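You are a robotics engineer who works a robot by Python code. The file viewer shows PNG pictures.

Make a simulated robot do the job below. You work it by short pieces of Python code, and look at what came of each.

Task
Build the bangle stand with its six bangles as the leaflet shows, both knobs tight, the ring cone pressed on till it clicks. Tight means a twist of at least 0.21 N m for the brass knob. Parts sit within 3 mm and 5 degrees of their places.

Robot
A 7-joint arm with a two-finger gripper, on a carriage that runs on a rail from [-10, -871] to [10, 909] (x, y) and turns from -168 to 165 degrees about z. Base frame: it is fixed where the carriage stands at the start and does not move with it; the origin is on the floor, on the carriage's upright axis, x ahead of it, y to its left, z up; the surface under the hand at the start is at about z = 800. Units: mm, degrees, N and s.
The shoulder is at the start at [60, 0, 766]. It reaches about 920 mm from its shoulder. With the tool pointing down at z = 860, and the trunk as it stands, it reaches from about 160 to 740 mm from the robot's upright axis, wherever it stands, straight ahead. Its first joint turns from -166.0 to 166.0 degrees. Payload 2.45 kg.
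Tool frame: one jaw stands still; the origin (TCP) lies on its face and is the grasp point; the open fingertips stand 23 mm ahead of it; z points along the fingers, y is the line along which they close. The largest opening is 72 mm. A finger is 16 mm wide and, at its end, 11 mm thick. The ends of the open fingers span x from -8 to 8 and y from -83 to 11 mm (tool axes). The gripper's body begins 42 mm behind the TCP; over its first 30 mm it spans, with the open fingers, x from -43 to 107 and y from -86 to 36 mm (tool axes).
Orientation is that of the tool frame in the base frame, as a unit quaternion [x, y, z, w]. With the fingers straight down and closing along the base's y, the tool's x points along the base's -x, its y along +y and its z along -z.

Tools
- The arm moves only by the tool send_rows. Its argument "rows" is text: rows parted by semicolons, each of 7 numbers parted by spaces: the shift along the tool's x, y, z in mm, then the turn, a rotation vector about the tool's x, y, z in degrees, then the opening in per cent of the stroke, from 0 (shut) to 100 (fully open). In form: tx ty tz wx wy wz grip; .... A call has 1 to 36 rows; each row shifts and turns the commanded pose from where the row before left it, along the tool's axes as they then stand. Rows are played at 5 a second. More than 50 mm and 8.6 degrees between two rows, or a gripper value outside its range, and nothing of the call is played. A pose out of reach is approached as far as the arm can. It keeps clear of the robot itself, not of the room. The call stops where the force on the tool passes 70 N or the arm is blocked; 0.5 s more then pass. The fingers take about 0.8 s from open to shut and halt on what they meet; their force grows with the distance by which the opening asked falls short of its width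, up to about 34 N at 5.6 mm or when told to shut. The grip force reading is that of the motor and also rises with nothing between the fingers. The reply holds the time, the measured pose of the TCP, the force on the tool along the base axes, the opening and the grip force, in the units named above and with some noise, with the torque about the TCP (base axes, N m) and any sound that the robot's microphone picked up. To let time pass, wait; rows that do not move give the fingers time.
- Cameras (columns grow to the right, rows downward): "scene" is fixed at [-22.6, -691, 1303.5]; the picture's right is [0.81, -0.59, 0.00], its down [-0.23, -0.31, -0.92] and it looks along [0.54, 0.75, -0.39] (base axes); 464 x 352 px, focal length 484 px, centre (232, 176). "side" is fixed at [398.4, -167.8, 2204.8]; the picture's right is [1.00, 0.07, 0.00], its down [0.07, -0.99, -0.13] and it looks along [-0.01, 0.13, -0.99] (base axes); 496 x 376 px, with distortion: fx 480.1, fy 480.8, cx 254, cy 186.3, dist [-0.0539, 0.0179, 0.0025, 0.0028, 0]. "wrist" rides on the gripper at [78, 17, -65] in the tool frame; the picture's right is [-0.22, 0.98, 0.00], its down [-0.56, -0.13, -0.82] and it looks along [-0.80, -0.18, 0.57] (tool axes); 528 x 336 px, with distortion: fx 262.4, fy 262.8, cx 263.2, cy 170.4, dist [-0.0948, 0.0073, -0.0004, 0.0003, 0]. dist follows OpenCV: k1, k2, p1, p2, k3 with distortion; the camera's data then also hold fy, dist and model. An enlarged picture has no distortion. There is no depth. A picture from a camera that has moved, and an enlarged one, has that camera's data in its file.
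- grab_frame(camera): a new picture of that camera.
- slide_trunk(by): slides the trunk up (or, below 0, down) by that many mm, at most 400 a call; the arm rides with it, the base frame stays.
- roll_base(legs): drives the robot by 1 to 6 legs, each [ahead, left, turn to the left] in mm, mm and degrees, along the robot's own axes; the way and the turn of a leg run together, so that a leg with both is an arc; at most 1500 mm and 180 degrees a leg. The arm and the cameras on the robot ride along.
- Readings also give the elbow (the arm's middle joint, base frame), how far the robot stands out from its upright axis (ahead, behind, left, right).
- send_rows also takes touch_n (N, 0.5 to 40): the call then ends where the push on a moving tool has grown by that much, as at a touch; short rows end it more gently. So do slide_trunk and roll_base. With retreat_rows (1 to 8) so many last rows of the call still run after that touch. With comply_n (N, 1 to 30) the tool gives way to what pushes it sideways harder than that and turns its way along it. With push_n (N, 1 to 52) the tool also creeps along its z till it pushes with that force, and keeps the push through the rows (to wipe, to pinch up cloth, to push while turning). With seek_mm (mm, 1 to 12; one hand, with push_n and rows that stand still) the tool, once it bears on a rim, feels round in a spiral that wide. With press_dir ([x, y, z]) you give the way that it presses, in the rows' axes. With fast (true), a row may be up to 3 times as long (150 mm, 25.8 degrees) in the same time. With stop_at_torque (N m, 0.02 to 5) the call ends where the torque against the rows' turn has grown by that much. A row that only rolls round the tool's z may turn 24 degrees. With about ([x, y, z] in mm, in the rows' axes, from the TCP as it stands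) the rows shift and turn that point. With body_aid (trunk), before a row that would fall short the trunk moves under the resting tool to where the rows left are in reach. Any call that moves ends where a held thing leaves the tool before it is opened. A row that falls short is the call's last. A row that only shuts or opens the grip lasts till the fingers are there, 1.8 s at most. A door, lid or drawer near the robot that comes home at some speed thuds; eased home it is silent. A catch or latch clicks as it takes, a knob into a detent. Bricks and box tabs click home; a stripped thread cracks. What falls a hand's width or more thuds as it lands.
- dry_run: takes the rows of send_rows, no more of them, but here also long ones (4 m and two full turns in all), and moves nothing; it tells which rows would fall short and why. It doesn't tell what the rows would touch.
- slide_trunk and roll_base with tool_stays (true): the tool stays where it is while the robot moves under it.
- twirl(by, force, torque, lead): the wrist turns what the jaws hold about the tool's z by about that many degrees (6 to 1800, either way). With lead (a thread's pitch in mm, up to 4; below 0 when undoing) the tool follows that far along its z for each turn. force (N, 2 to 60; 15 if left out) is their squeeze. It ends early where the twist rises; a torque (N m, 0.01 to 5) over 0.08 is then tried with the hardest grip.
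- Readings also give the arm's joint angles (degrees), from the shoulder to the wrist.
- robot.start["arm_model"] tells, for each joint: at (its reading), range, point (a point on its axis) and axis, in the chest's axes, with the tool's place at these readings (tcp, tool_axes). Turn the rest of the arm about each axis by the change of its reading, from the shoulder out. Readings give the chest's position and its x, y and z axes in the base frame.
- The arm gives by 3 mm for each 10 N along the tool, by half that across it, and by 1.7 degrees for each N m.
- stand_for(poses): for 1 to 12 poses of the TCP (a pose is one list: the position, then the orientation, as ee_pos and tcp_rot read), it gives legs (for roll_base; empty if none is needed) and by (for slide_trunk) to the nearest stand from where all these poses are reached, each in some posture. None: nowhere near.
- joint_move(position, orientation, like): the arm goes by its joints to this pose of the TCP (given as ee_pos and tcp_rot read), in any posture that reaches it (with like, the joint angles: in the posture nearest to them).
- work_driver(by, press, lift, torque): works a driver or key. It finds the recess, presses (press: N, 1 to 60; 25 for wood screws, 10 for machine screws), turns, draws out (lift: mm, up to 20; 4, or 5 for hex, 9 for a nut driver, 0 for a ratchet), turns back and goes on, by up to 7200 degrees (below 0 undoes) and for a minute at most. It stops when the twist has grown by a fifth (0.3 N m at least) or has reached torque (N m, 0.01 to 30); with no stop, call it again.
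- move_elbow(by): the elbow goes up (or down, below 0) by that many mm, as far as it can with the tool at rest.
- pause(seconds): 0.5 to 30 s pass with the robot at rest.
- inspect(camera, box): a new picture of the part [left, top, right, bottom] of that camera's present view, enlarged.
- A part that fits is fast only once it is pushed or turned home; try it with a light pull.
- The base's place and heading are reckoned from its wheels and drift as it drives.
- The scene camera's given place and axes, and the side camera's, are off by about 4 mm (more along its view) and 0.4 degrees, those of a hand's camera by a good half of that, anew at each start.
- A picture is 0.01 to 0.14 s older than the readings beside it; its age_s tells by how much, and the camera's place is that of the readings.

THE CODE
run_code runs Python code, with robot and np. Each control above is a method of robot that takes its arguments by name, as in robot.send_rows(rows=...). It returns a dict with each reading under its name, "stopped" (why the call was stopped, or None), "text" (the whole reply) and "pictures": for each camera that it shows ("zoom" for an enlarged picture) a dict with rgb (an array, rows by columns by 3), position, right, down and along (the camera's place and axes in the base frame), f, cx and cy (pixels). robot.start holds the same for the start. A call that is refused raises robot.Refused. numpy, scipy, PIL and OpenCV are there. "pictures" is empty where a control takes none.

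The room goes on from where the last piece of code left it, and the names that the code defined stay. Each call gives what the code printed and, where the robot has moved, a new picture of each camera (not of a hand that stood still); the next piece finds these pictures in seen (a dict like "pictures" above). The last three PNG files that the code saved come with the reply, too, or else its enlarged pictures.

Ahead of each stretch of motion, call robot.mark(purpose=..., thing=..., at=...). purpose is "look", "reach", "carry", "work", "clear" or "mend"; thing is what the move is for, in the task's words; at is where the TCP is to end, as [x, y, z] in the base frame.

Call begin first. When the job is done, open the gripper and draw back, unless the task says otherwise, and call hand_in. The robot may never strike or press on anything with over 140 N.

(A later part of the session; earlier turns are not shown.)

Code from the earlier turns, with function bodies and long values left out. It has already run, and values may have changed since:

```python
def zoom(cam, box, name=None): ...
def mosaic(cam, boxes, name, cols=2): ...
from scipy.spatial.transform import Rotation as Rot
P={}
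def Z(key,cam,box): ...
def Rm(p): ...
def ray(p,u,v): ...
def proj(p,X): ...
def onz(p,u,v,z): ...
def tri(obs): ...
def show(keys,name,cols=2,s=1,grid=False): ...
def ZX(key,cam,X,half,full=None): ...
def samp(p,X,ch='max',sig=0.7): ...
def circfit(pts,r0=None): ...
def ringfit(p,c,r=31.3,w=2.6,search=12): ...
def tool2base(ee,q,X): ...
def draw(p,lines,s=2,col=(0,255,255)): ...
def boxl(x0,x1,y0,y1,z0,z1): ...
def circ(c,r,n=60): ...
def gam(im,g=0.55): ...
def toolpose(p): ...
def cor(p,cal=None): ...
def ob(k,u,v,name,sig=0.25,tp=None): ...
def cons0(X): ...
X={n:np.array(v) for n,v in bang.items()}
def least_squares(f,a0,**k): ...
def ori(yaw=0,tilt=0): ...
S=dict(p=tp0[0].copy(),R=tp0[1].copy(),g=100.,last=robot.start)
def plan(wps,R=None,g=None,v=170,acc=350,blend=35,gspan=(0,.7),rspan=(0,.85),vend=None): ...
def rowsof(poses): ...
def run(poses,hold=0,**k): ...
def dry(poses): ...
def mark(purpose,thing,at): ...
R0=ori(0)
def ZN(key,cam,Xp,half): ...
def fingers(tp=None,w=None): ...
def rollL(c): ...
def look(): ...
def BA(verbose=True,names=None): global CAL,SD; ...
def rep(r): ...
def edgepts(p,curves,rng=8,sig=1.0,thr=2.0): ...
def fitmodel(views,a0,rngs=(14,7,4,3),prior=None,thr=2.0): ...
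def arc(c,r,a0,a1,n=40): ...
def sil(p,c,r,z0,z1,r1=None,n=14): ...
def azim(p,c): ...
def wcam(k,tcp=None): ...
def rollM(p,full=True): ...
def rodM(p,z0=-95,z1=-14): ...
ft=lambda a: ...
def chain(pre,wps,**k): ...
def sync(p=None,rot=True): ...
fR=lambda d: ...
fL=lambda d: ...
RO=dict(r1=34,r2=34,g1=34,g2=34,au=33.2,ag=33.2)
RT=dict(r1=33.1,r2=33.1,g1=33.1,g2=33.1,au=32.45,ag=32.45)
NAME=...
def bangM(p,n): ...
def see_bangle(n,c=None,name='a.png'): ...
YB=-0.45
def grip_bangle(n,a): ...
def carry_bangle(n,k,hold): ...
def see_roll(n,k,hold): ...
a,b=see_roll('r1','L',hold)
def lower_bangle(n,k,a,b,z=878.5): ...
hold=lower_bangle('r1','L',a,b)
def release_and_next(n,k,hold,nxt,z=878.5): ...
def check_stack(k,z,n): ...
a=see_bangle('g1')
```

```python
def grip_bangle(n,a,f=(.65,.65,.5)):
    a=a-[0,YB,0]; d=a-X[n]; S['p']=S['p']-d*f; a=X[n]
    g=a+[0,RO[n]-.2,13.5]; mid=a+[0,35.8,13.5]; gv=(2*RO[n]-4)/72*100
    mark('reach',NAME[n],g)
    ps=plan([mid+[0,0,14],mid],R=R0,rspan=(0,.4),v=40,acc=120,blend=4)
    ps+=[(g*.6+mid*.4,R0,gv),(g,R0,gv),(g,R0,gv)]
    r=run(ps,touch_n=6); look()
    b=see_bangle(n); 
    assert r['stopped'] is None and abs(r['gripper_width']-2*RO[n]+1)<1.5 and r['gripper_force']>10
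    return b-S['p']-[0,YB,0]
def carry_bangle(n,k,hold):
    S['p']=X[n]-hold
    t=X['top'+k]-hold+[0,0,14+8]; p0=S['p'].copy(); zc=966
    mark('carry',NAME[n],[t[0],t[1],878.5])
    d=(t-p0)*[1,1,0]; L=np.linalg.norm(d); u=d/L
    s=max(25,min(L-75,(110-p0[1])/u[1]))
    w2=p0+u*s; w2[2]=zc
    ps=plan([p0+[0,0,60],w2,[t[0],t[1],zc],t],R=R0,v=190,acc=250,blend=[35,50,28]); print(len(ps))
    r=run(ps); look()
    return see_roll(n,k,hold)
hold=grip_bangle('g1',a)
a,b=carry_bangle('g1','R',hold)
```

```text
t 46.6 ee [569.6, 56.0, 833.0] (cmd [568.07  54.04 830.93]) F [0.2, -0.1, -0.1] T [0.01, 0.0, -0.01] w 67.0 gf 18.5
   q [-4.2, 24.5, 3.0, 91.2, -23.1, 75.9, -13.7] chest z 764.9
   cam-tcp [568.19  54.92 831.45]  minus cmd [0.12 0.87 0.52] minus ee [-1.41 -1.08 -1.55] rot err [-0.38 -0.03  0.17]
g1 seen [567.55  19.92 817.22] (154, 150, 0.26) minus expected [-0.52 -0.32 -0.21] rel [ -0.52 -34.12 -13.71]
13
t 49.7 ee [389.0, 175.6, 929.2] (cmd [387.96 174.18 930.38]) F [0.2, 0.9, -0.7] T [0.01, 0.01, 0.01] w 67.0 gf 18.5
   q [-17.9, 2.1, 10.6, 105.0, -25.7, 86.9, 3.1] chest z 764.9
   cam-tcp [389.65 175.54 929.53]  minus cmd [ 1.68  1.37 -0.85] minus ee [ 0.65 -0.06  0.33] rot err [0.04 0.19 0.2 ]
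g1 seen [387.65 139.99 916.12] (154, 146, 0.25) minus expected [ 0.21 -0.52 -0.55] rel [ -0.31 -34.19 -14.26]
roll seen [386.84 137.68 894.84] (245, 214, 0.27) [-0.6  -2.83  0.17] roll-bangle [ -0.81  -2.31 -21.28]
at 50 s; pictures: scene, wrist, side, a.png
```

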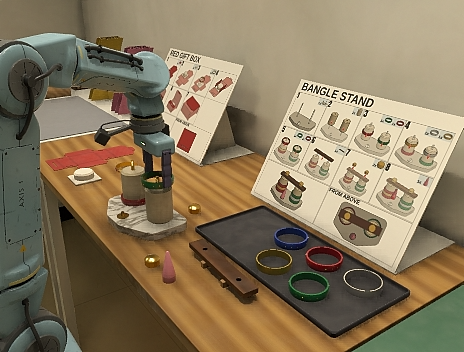

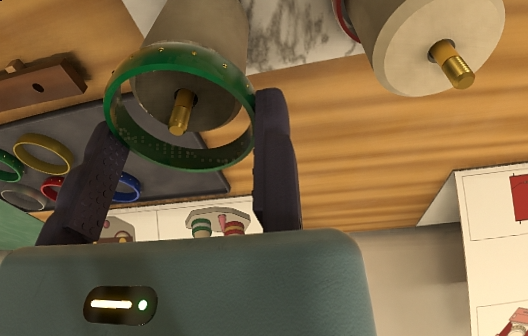

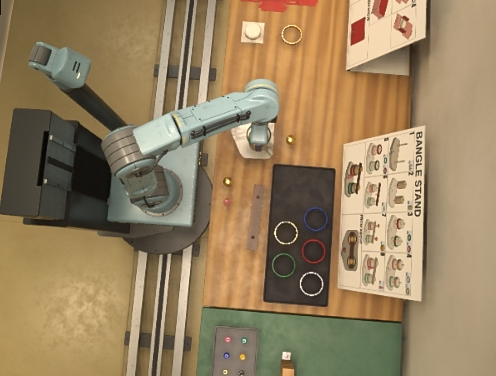

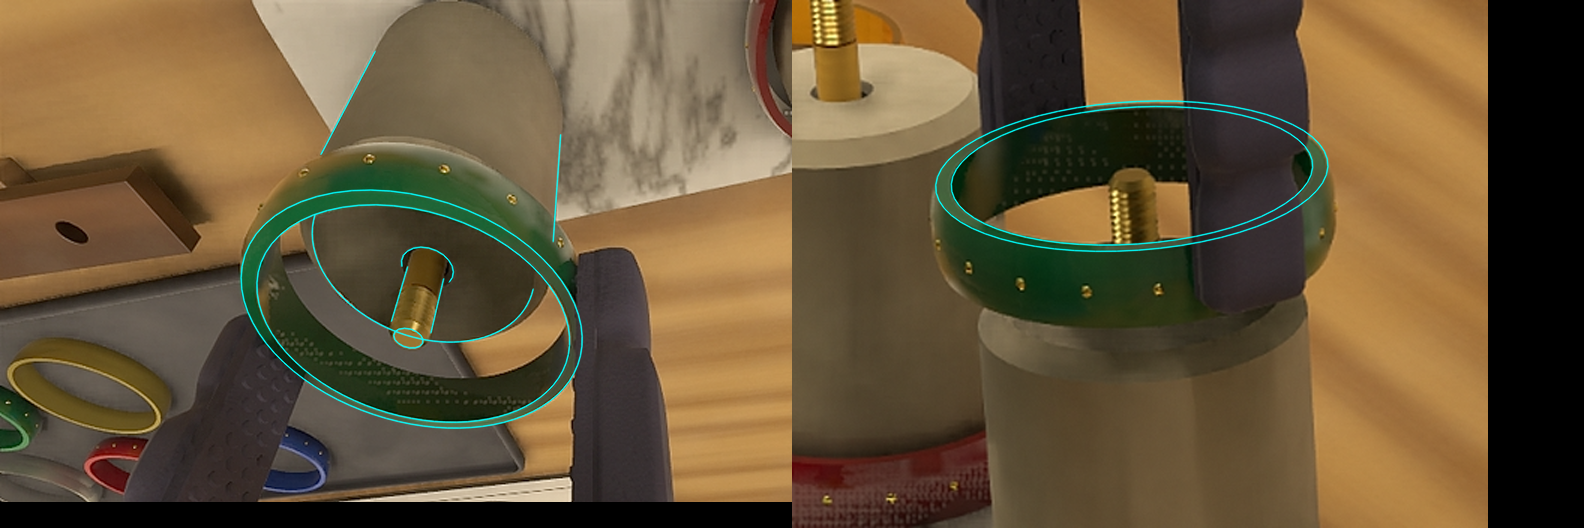

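```python
def lower_bangle(n,k,a,b,z=878.5,f=(.8,.6,.3)):
    d=a-X['top'+k]-[0,YB,0]; hold=b-S['p']-[0,YB,0]
    S['p']=S['p']-d*f
    t=X['rod'+k]-hold+[0,.4,0]
    ps=plan([[t[0],t[1],S['p'][2]-5],[t[0],t[1],z]],v=24,acc=60,blend=2)
    r=run(ps,touch_n=5); look()
    ZN('wr','wrist',X['top'+k]-[0,0,12],48); p=wcam('wr',S['p'])
    fn=lambda a:rollM(p)(a)[:2]
    a,q=fitmodel([(p,fn)],X['top'+k]+[0,YB,0],rngs=(12,6,3,3)); print('roll seen',a,q,a-X['top'+k],'roll-bangle',a-(S['p']+hold+[0,YB,0]))
    ZN('sr','scene',X['top'+k]-[0,0,25],60)
    show([gam(draw(p,fn(a)+bangM(p,n)(S['p']+hold+[0,YB,0])[:2],1.5),.8),draw(cor('sr'),[],1.5)],'a.png')
    S['p']=S['p']-(a-X['top'+k]-[0,YB,0]); print('tcp',S['p'],'bangle off rod',S['p']+hold-X['rod'+k])
    return hold
hold=lower_bangle('g1','R',a,b)
```

```text
t 52.6 ee [387.4, 173.9, 878.2] (cmd [387.3  174.85 878.5 ]) F [-0.9, -0.5, 0.1] T [0.02, -0.01, 0.0] w 67.0 gf 18.7
   q [-17.9, 3.6, 10.6, 112.6, -21.8, 75.5, 7.5] chest z 764.9
   cam-tcp [386.77 173.84 877.74]  minus cmd [-0.53 -1.01 -0.76] minus ee [-0.63 -0.06 -0.46] rot err [-0.08  0.14  0.08]
roll seen [387.13 140.83 894.83] (95, 79, 0.28) [-0.31  0.32  0.16] roll-bangle [ 0.14  0.17 30.59]
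tcp [387.62 174.08 878.34] bangle off rod [  0.31  -0.37 -52.94]
at 53 s; pictures: scene, wrist, side, a.png
```

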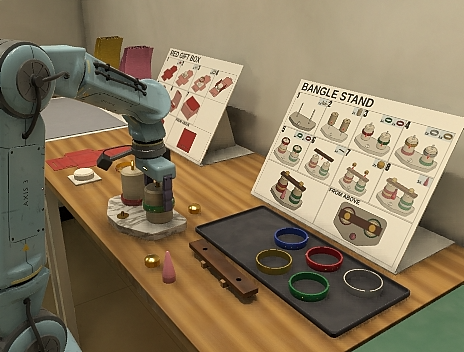

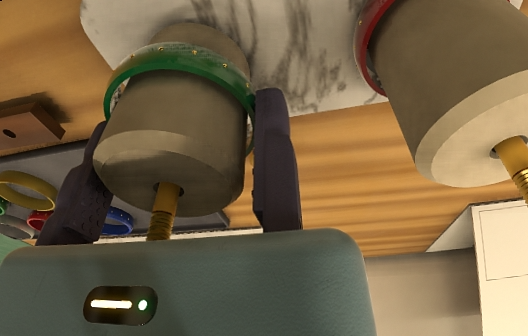

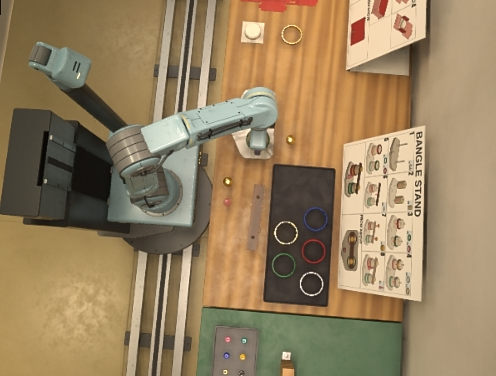

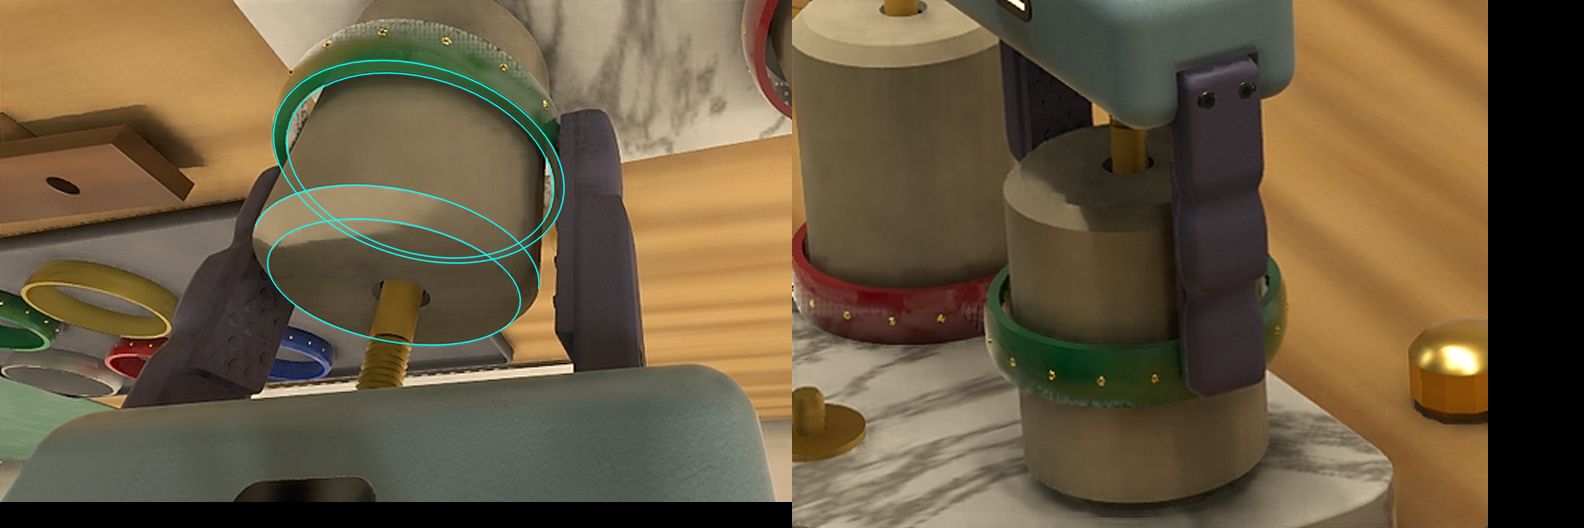

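```python
release_and_next('g1','R',hold,'au')
a=see_bangle('au'); check_stack('R',833.4,'g1')
show(['owb','oc1','oc2'],'a.png')
```

```text
t 54.6 ee [386.9, 179.5, 935.8] (cmd [387.62 176.28 935.  ]) F [-0.4, -0.5, -0.2] T [0.0, 0.02, 0.01] w 71.9 gf 0.0
   q [-18.0, 1.7, 10.8, 104.5, -26.1, 88.1, 2.9] chest z 764.9
t 57.7 ee [483.4, -83.0, 855.5] (cmd [484.26 -81.09 853.44]) F [0.3, -0.6, 0.0] T [-0.02, 0.05, -0.01] w 71.9 gf 0.0
   q [6.2, 12.8, -5.6, 104.9, -19.2, 73.7, -32.9] chest z 764.9
   cam-tcp [482.83 -81.77 853.16]  minus cmd [-1.43 -0.68 -0.27] minus ee [-0.57  1.23 -2.34] rot err [-0.16  0.21  0.22]
au seen [ 486.34 -116.7   815.95] (156, 155, 0.02) minus expected [ 2.07  0.19 -1.48] rel [  2.07 -35.61 -37.48]
placed g1 [387.52 141.73 832.11] (200, 134, 0.26) off rod axis [ 0.53  1.03 -1.29]
at 58 s; pictures: scene, wrist, side, a.png
```

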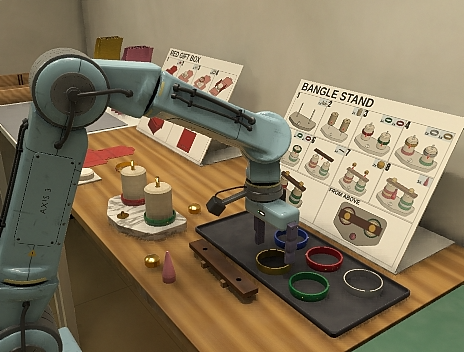

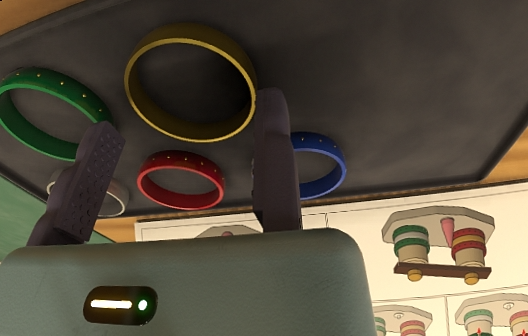

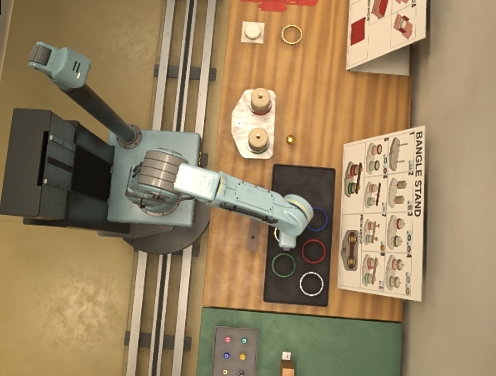

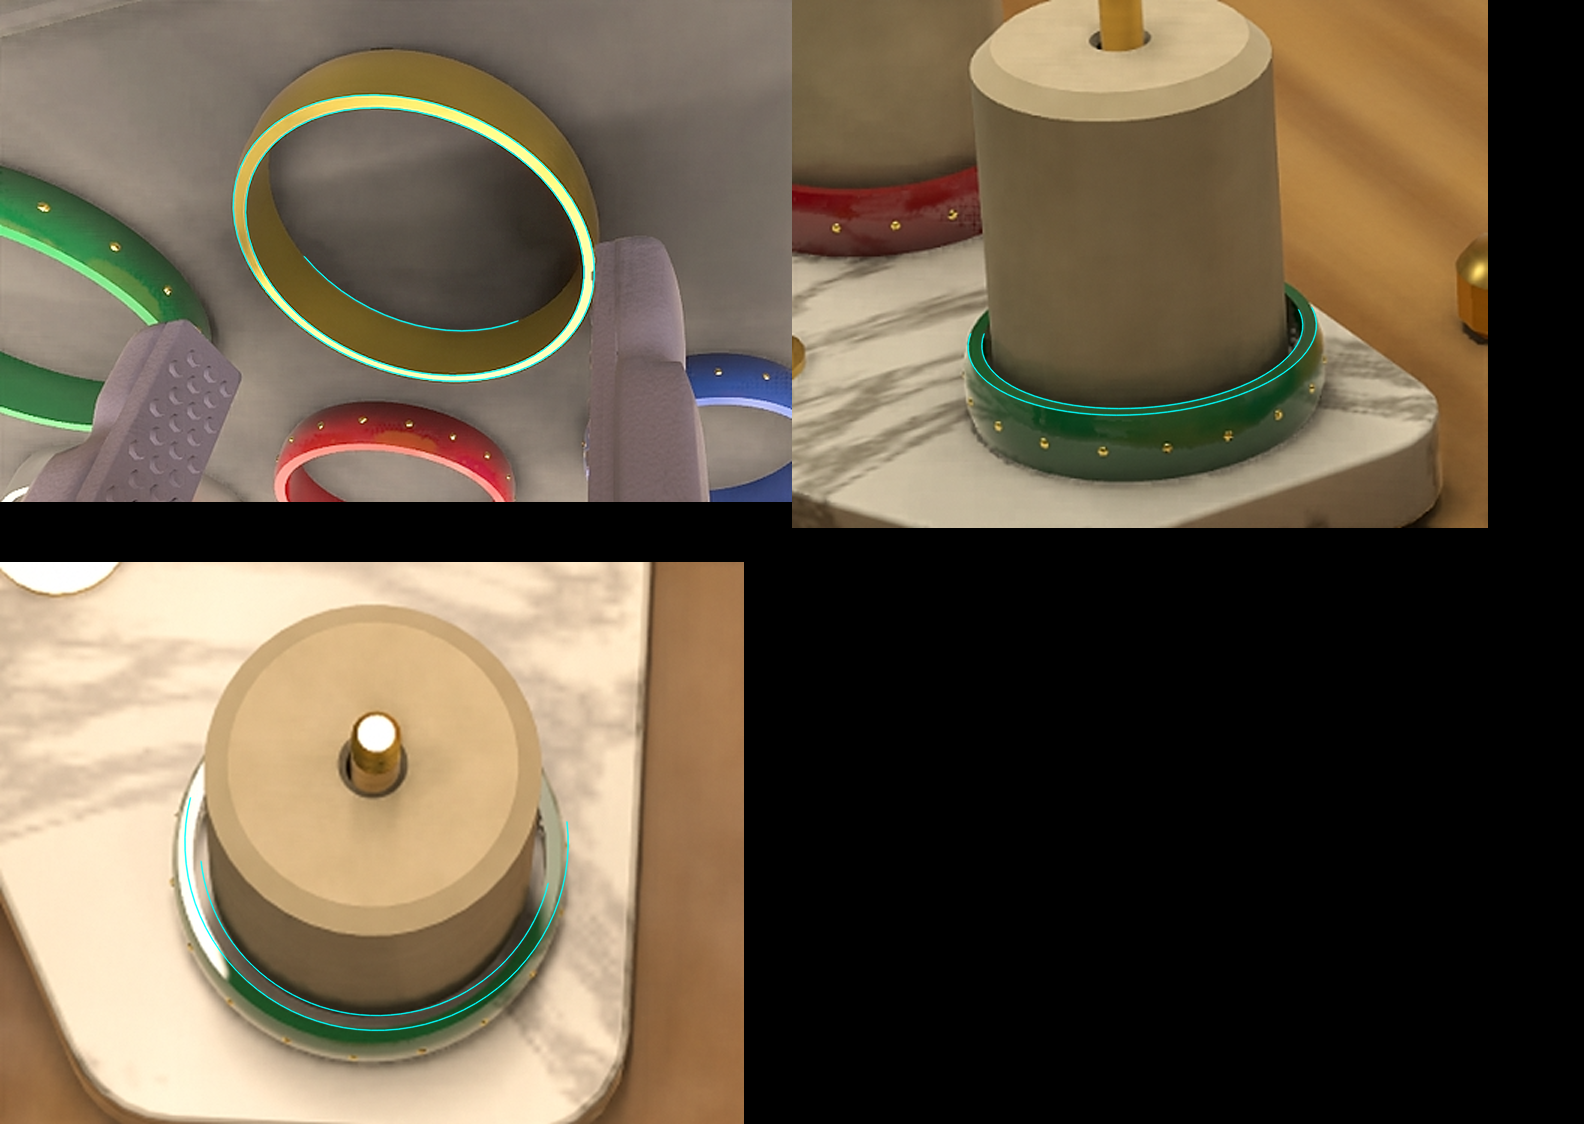

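```python
def check_stack(k,z,n):
    c=np.r_[X['rod'+k][:2],z]
    ZN('sc','scene',c+[0,0,15],50);ZN('tc','side',c,48); ps_,pt=cor('sc'),cor('tc'); b=azim(ps_,c)
    fs=lambda a:[arc(a,RT[n],b-100,b+100,50),arc(a,30.5,b-100,b+100,50)]; ft=lambda a:[arc(a,RT[n],170,370,50),arc(a,30.5,190,350,50)]
    best=None
    for d in([0,0,0],[1.5,0,0],[-1.5,0,0],[0,1.5,0],[0,-1.5,0]):
        a,q=fitmodel([(ps_,fs),(pt,ft)],c+d,rngs=(6,3,3),prior=[4,4,.2])
        if best is None or q[1]>best[1][1]: best=(a,q)
    a,q=best; print('placed',n,a,q,'off rod axis',a-c)
    P['oc1']=dict(rgb=draw(ps_,fs(a),1.5));P['oc2']=dict(rgb=draw(pt,ft(a),1.5)); return a
check_stack('R',833.5,'g1'); show(['oc1','oc2'],'b.png')
hold=grip_bangle('au',a)
a,b=carry_bangle('au','L',hold)
```

```text
placed g1 [386.42 139.08 833.65] (199, 192, 0.24) off rod axis [-0.56 -1.63  0.15]
t 59.8 ee [484.5, -82.7, 830.8] (cmd [484.26 -83.89 830.94]) F [-0.3, -1.3, -0.4] T [0.0, -0.01, 0.01] w 65.1 gf 16.8
   q [6.4, 14.3, -5.6, 107.3, -17.3, 68.9, -31.7] chest z 764.9
   cam-tcp [484.9  -83.02 830.97]  minus cmd [0.64 0.87 0.03] minus ee [ 0.4  -0.32  0.17] rot err [0.08 0.22 0.19]
au seen [ 485.23 -116.83  817.78] (152, 146, 0.03) minus expected [0.97 0.06 0.34] rel [  0.97 -32.94 -13.16]
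17
t 63.4 ee [387.7, 292.3, 930.6] (cmd [384.45 289.2  929.89]) F [-0.3, 0.3, -0.3] T [-0.02, -0.02, 0.01] w 65.1 gf 16.1
   q [-27.6, 11.4, 17.1, 93.6, -29.8, 89.9, 18.6] chest z 764.9
   cam-tcp [386.31 291.56 931.1 ]  minus cmd [1.86 2.36 1.21] minus ee [-1.39 -0.74  0.5 ] rot err [0.25 0.09 0.03]
au seen [385.39 256.31 916.6 ] (152, 121, 0.26) minus expected [-0.03 -0.39 -0.13] rel [  0.94 -32.88 -13.29]
roll seen [383.35 253.34 894.06] (247, 214, 0.25) [-2.08 -3.36 -0.67] roll-bangle [ -2.05  -2.97 -22.54]
at 63 s; pictures: scene, wrist, side, b.png, a.png
```

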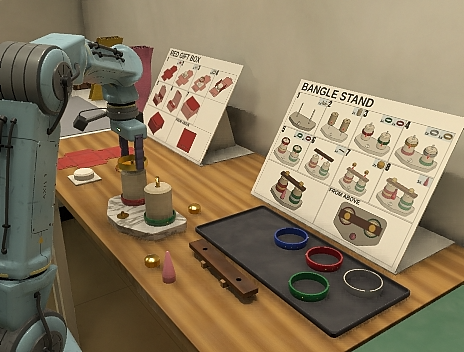

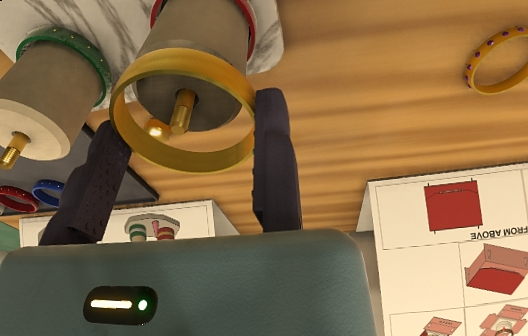

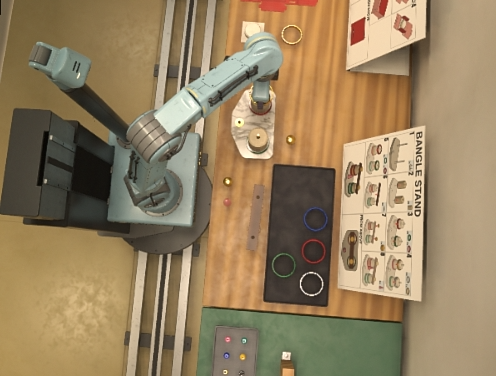

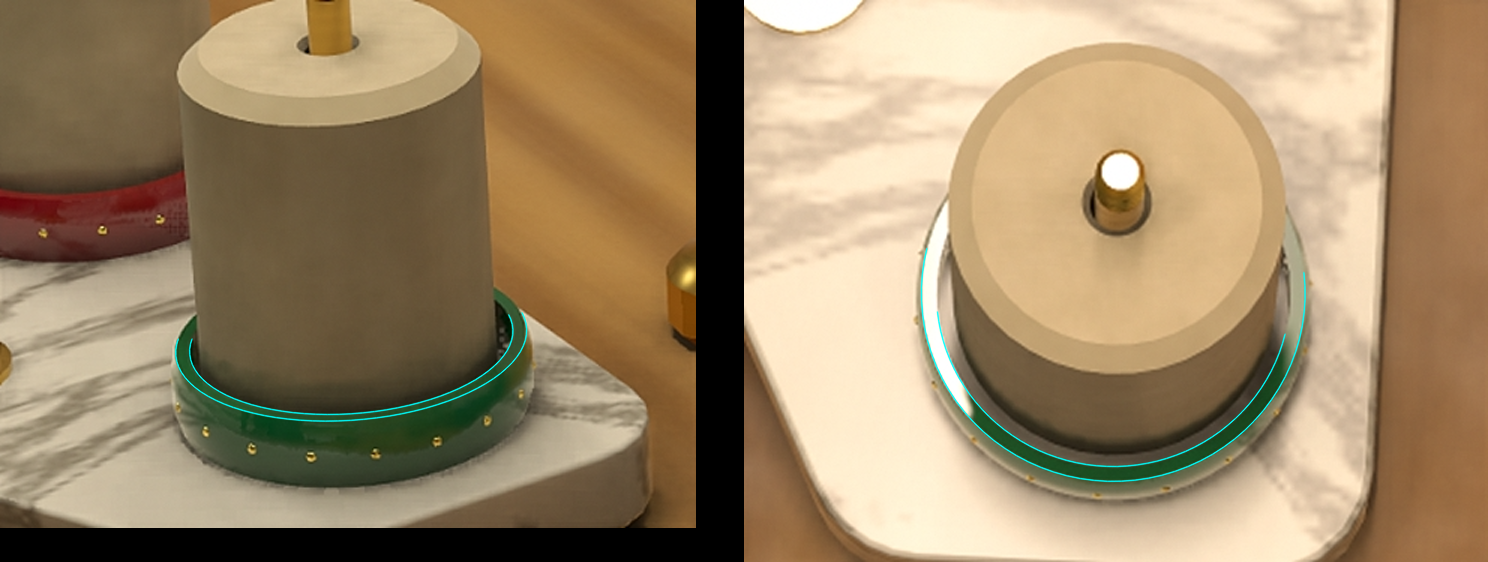

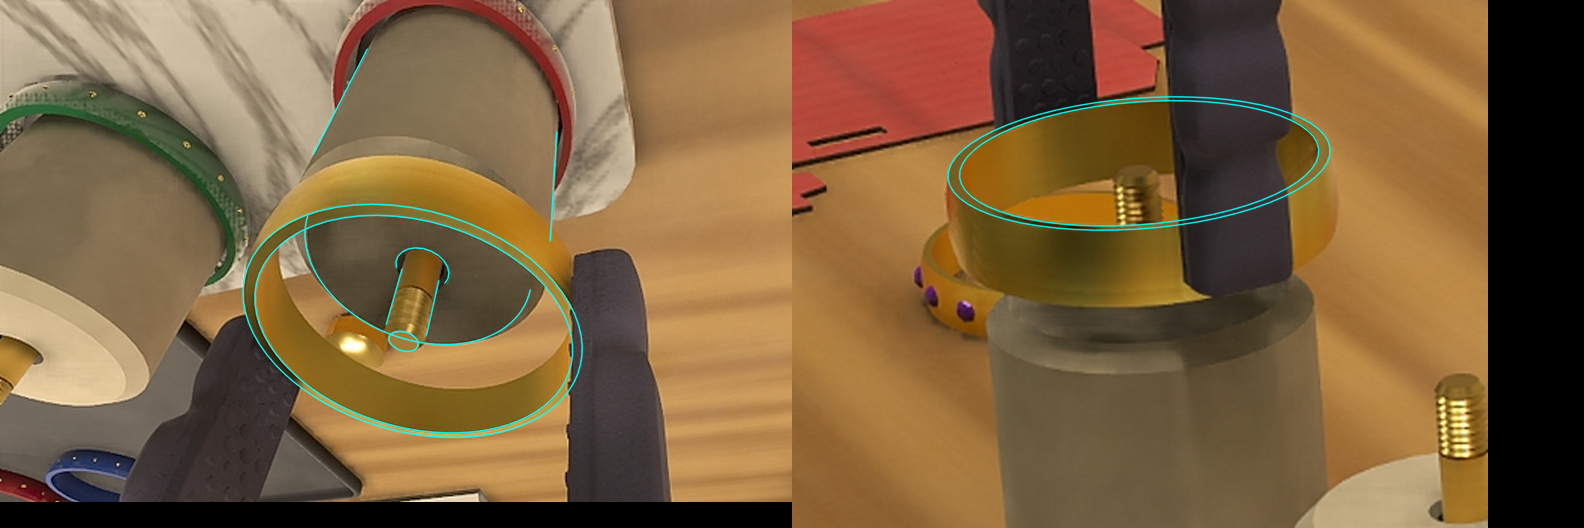

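```python
hold=lower_bangle('au','L',a,b,f=(.8,.45,.3))
```

```text
t 66.4 ee [383.9, 290.6, 880.9] (cmd [384.26 289.56 878.5 ]) F [0.3, 0.5, -0.7] T [0.0, 0.0, -0.01] w 65.1 gf 17.0
   q [-27.7, 12.7, 17.0, 101.1, -26.2, 79.0, 23.4] chest z 764.9
   cam-tcp [385.02 291.05 879.09]  minus cmd [0.77 1.49 0.59] minus ee [ 1.12  0.45 -1.81] rot err [ 0.05  0.06 -0.02]
roll seen [385.52 254.83 893.77] (97, 73, 0.3) [ 0.1  -1.87 -0.96] roll-bangle [ 0.33 -1.84 28.56]
tcp [384.16 290.97 879.46] bangle off rod [ -0.1    1.82 -50.84]
at 66 s; pictures: scene, wrist, side, a.png
```

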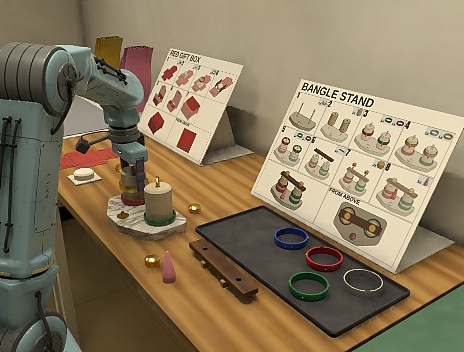

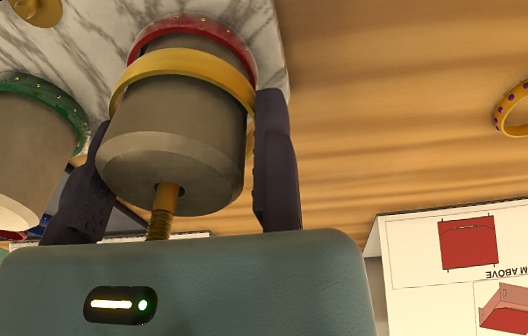

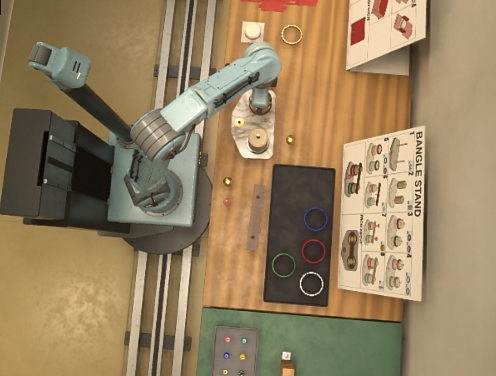

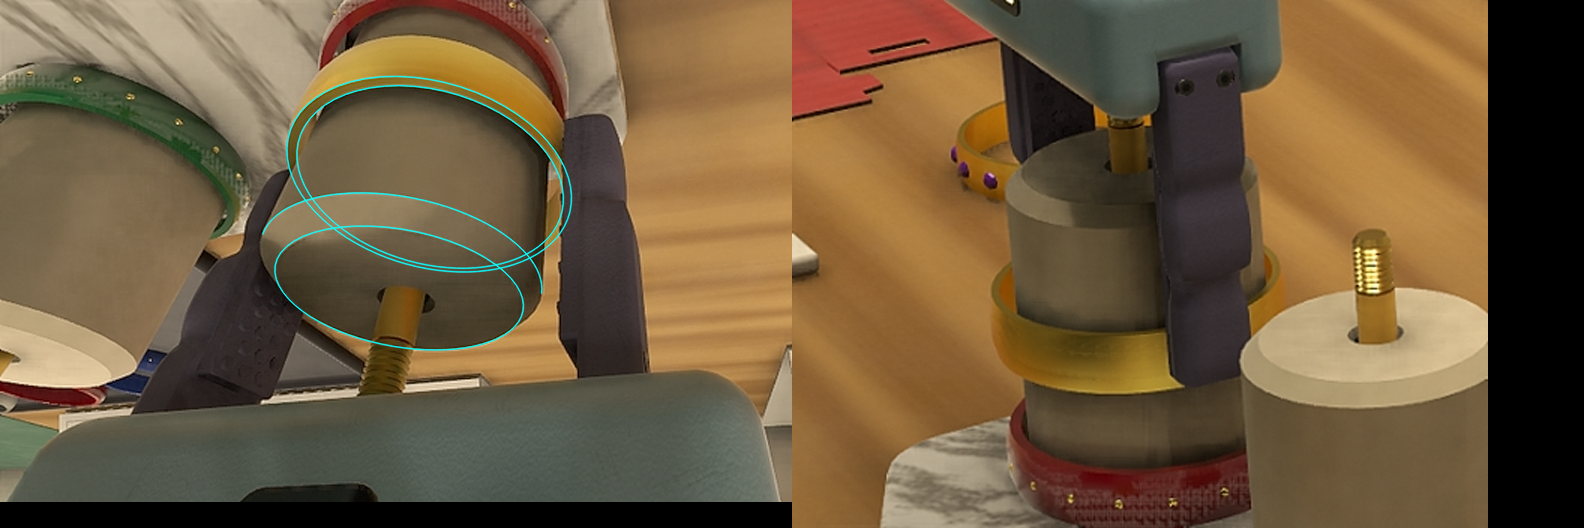

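```python
def release_and_next(n,k,hold,nxt,z=878.5,yb=1.0):
    t=X['rod'+k]-hold+[0,yb,0]; t[2]=min(z,S['p'][2]); g=S['g']; pre=[]
    if np.linalg.norm(t-S['p'])>.9: pre=[(t,R0,g),(t,R0,g)]
    else: t=S['p'].copy()
    up=np.r_[t[0],t[1]+1.8,935]
    mark('clear',NAME[n],up)
    run(chain(pre+[(t,R0,100),(t+[0,.6,0],R0,100),(t+[0,1.6,1],R0,100)],[up],v=150))
    if nxt:
        h=X[nxt]+[0,35.8,36]
        mark('reach',NAME[nxt],X[nxt]+[0,34,13])
        w1=up+[45,-8,28]
        wps=[w1,h+[-3,15,70],h]
        r=run(plan(wps,v=210,acc=280,blend=[30,55]),hold=1); look()
release_and_next('au','L',hold,'ag')
a=see_bangle('ag'); check_stack('L',847.5,'au')
show(['owb','oc1','oc2'],'a.png')
```

```text
t 68.7 ee [385.2, 290.8, 936.9] (cmd [384.26 291.96 935.  ]) F [-0.3, -0.3, -1.0] T [-0.01, -0.02, 0.0] w 72.2 gf 0.1
   q [-27.6, 11.0, 17.0, 93.1, -30.2, 91.1, 18.0] chest z 764.9
t 72.8 ee [563.8, -219.8, 852.5] (cmd [ 564.52 -220.36  853.43]) F [0.0, 0.2, -0.2] T [-0.02, 0.01, 0.0] w 72.2 gf 0.1
   q [21.0, 29.2, -4.2, 79.5, -22.3, 84.9, -49.9] chest z 764.9
   cam-tcp [ 564.16 -221.13  852.28]  minus cmd [-0.35 -0.78 -1.15] minus ee [ 0.36 -1.33 -0.22] rot err [ 0.14  0.2  -0.01]
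ag seen [ 565.74 -256.24  818.86] (156, 156, 0.02) minus expected [ 1.22 -0.08  1.43] rel [  1.22 -35.88 -34.57]
placed au [384.91 256.26 847.57] (118, 108, 0.18) off rod axis [-0.28 -0.46  0.07]
at 73 s; pictures: scene, wrist, side, a.png
```

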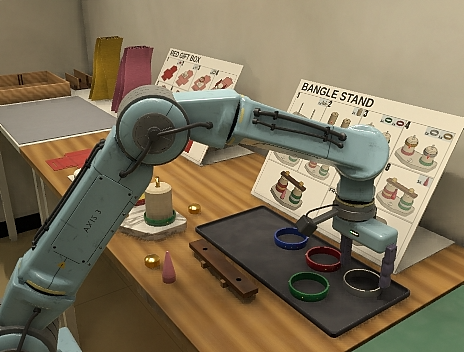

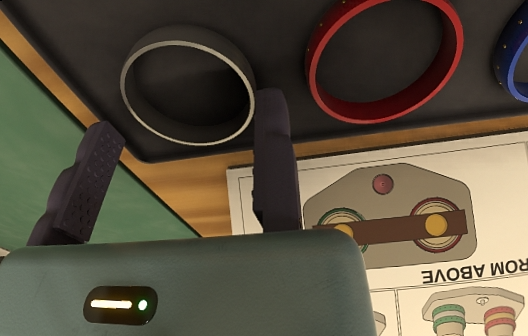

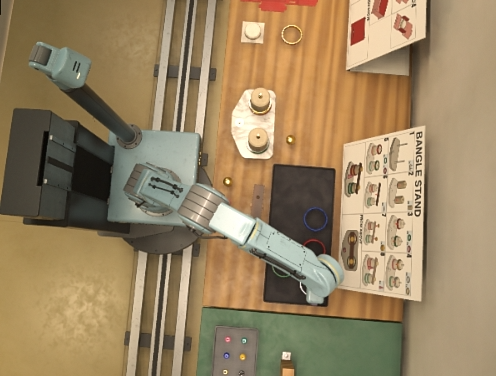

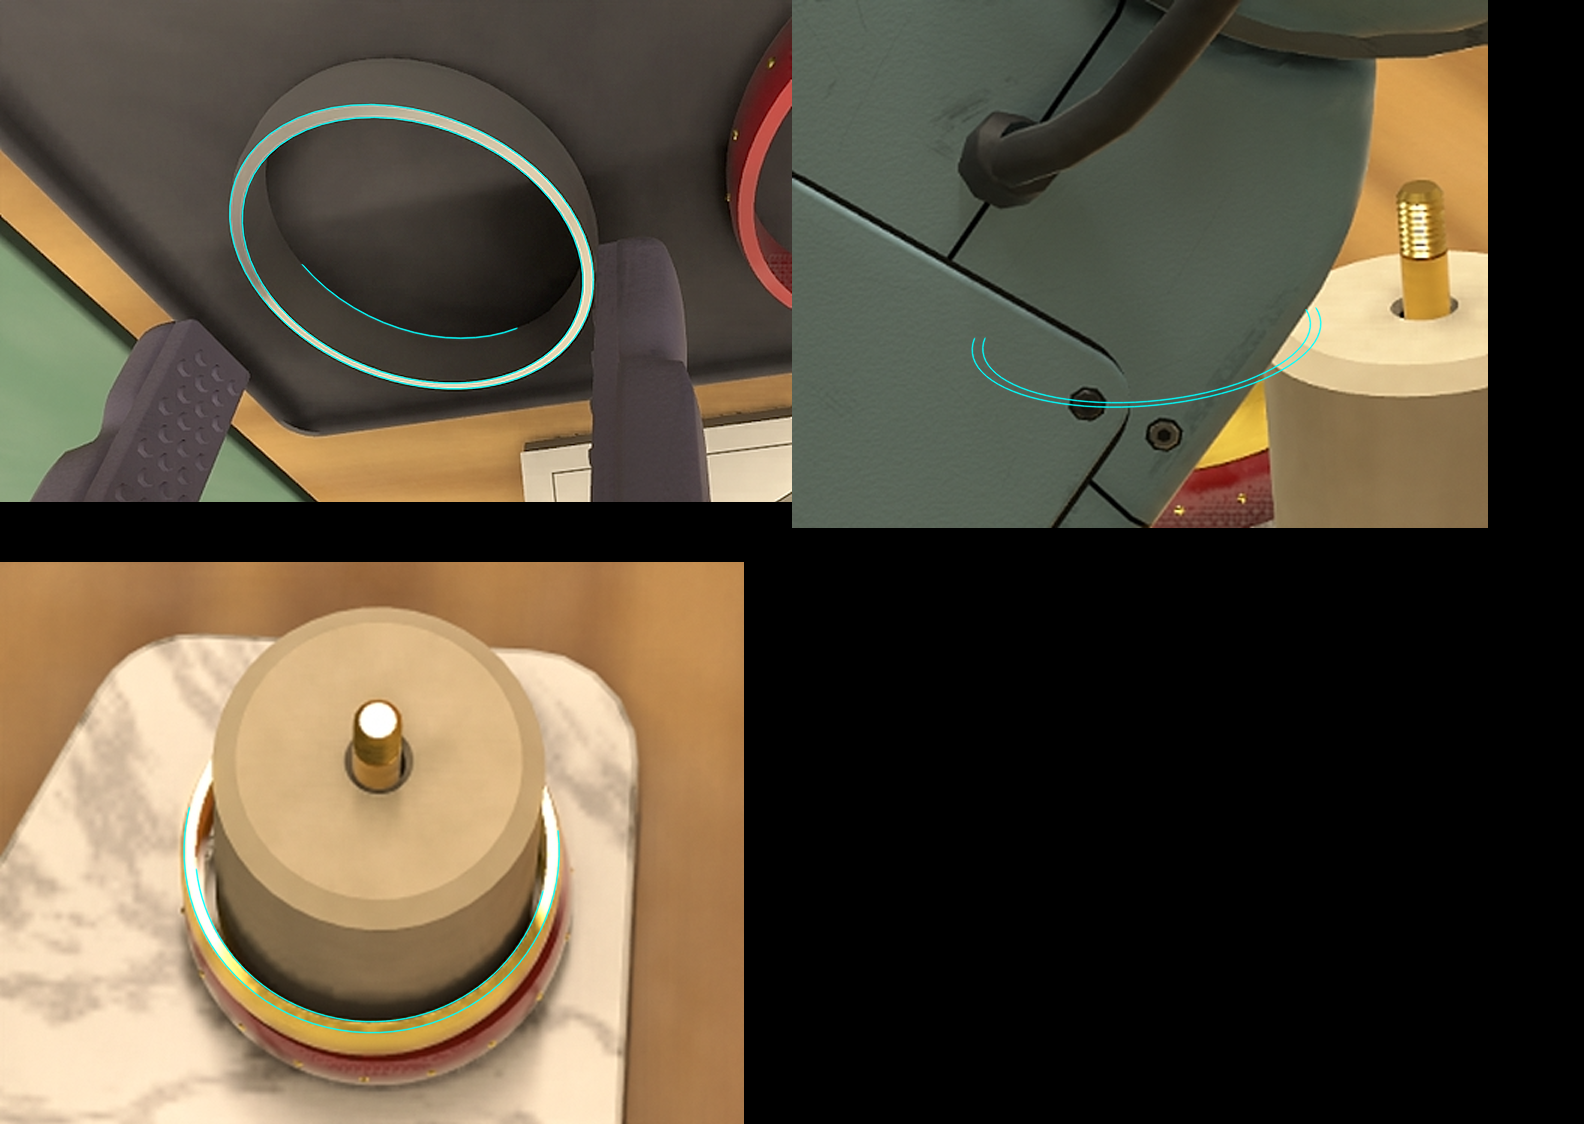

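```python
g=X['ag']+[0,35.8,13.5]
L=fingers((g,R0),72)
ZN('s8','scene',X['ag']+[0,-35,-5],40)
show([gam(draw(cor('s8'),L,1.5),.7),draw(cor('t_tray'),L,2)],'a.png')
```

```text
at 73 s; pictures: a.png
```

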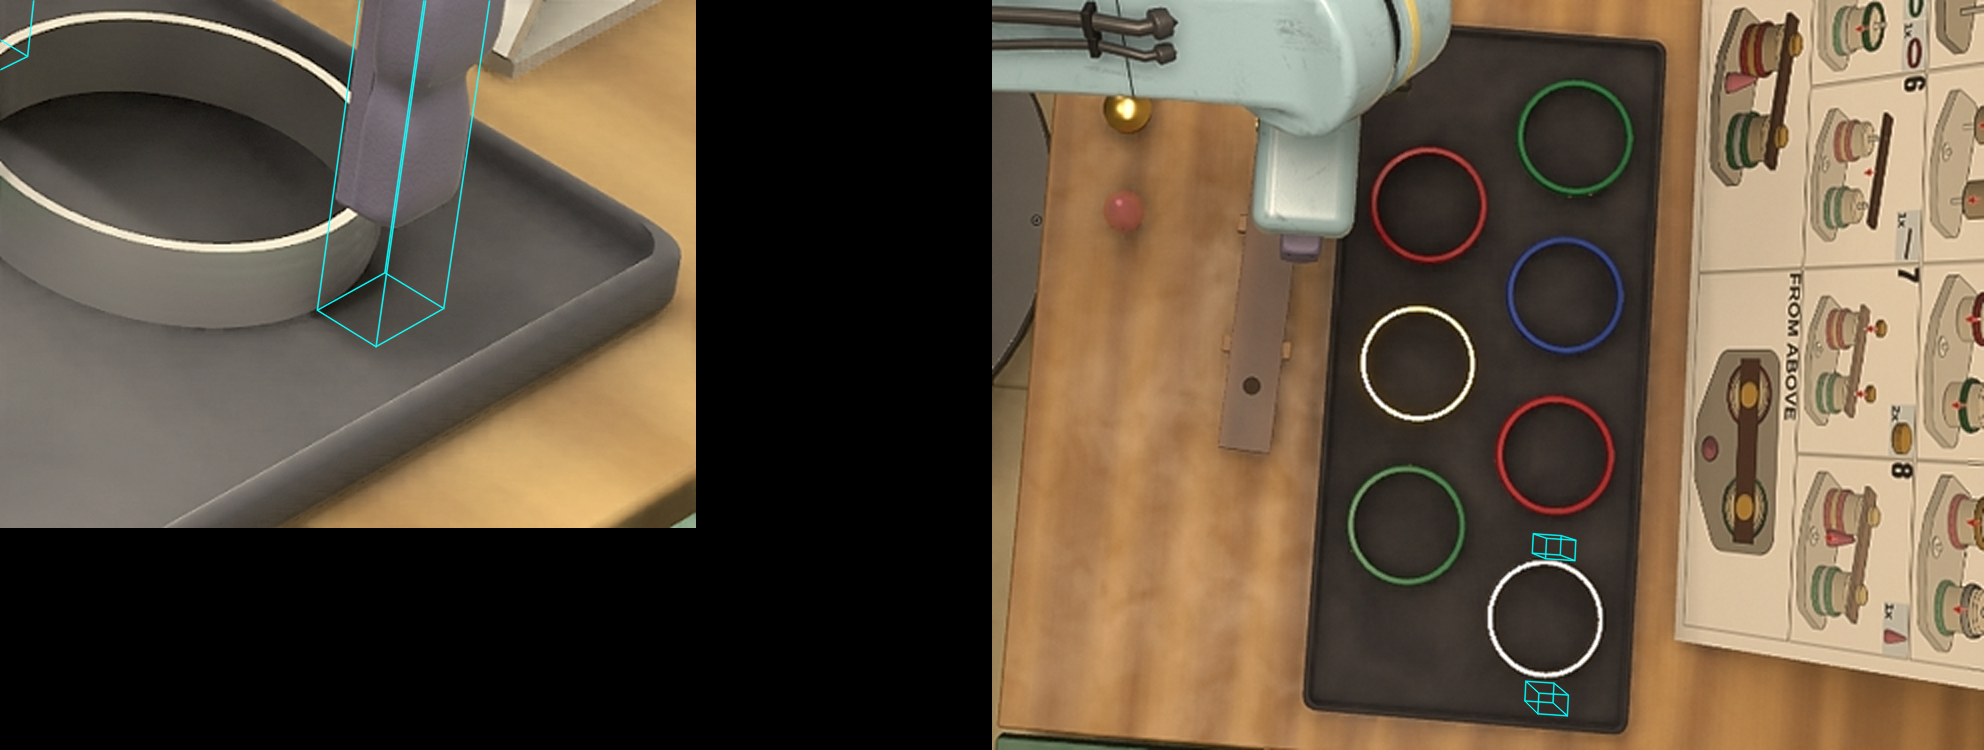

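```python
def carry_bangle(n,k,hold):
    S['p']=X[n]-hold+[.6,1.5,0]
    t=X['top'+k]-hold+[0,0,14+8]; p0=S['p'].copy(); zc=966
    mark('carry',NAME[n],[t[0],t[1],878.5])
    d=(t-p0)*[1,1,0]; L=np.linalg.norm(d); u=d/L
    s=max(25,min(L-75,(100-p0[1])/u[1]))
    w2=p0+u*s; w2[2]=zc
    ps=plan([p0+[0,0,60],w2,[t[0],t[1],zc],t],R=R0,v=200,acc=250,blend=[35,50,28]); print(len(ps))
    r=run(ps); look()
    return see_roll(n,k,hold)
hold=grip_bangle('ag',a)
a,b=carry_bangle('ag','R',hold)
```

```text
t 74.7 ee [564.9, -223.9, 831.7] (cmd [ 564.52 -223.16  830.93]) F [-0.7, 0.4, 0.2] T [0.0, 0.01, 0.0] w 65.1 gf 17.0
   q [21.3, 30.2, -4.1, 81.6, -20.8, 81.0, -48.8] chest z 764.9
   cam-tcp [ 564.07 -224.1   831.69]  minus cmd [-0.45 -0.94  0.76] minus ee [-0.83 -0.2  -0.01] rot err [0.1  0.13 0.04]
ag seen [ 566.02 -256.11  817.34] (151, 147, 0.01) minus expected [ 1.5   0.05 -0.09] rel [  1.5  -32.95 -13.59]
17
t 78.5 ee [387.8, 169.9, 928.4] (cmd [385.94 173.01 930.25]) F [0.3, 0.8, -1.2] T [0.01, 0.01, 0.03] w 65.1 gf 16.2
   q [-12.7, 1.5, 15.0, 105.8, -25.4, 86.4, 2.6] chest z 764.9
   cam-tcp [387.44 169.51 928.15]  minus cmd [ 1.5 -3.5 -2.1] minus ee [-0.36 -0.39 -0.25] rot err [ 0.21  0.13 -0.04]
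ag seen [387.4  140.12 916.62] (149, 141, 0.23) minus expected [-0.04 -0.39 -0.04] rel [  1.46 -32.89 -13.63]
roll seen [386.13 142.57 895.67] (244, 161, 0.25) [-1.31  2.06  1.  ] roll-bangle [ -1.27   2.45 -20.96]
at 79 s; pictures: scene, wrist, side, a.png
```

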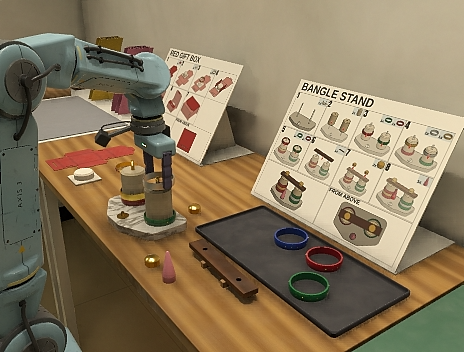

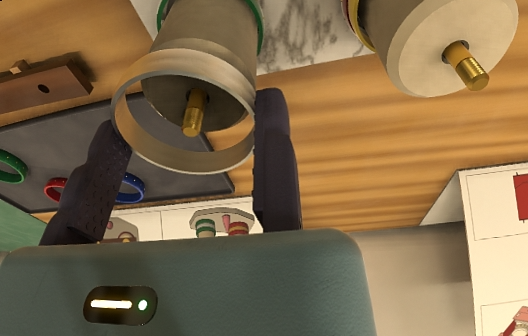

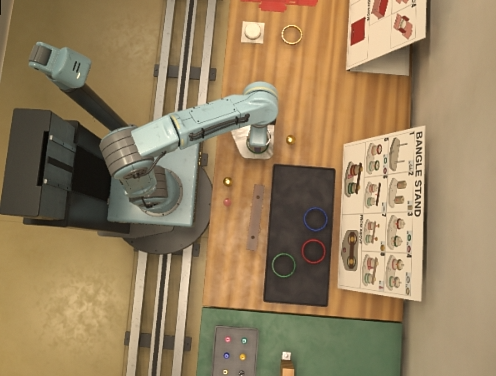

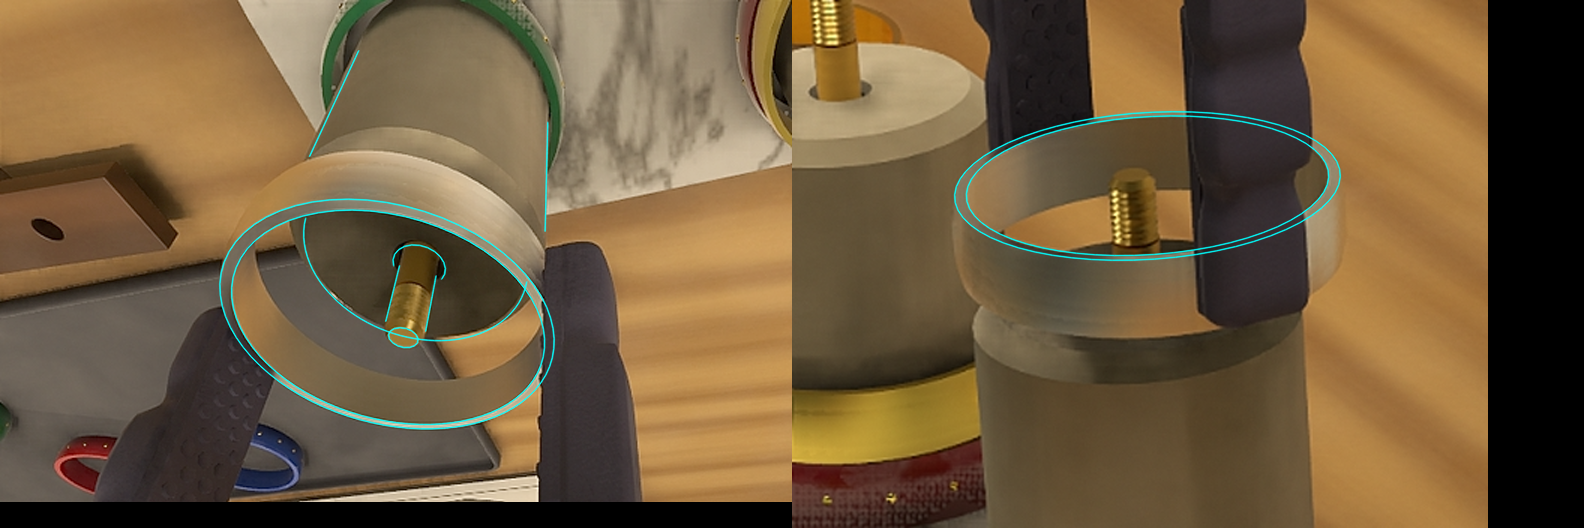

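```python
X['topR']=np.array([386.6,140.6,894.7]); a=a+[-.7,0,0]
hold=lower_bangle('ag','R',a,b,f=(.85,.9,.5))
```

```text
t 81.4 ee [386.8, 173.8, 878.4] (cmd [385.52 173.54 878.5 ]) F [-0.2, -0.3, 0.7] T [0.0, -0.01, 0.02] w 65.1 gf 16.0
   q [-13.4, 3.6, 15.4, 112.6, -22.0, 75.4, 7.9] chest z 764.9
   cam-tcp [387.22 174.4  877.58]  minus cmd [ 1.69  0.86 -0.92] minus ee [ 0.42  0.6  -0.82] rot err [0.19 0.19 0.11]
roll seen [385.98 139.44 894.33] (93, 82, 0.27) [-0.62 -1.16 -0.37] roll-bangle [-1.   -1.21 29.46]
tcp [386.14 174.25 878.87] bangle off rod [  0.62   1.11 -51.78]
at 81 s; pictures: scene, wrist, side, a.png
```

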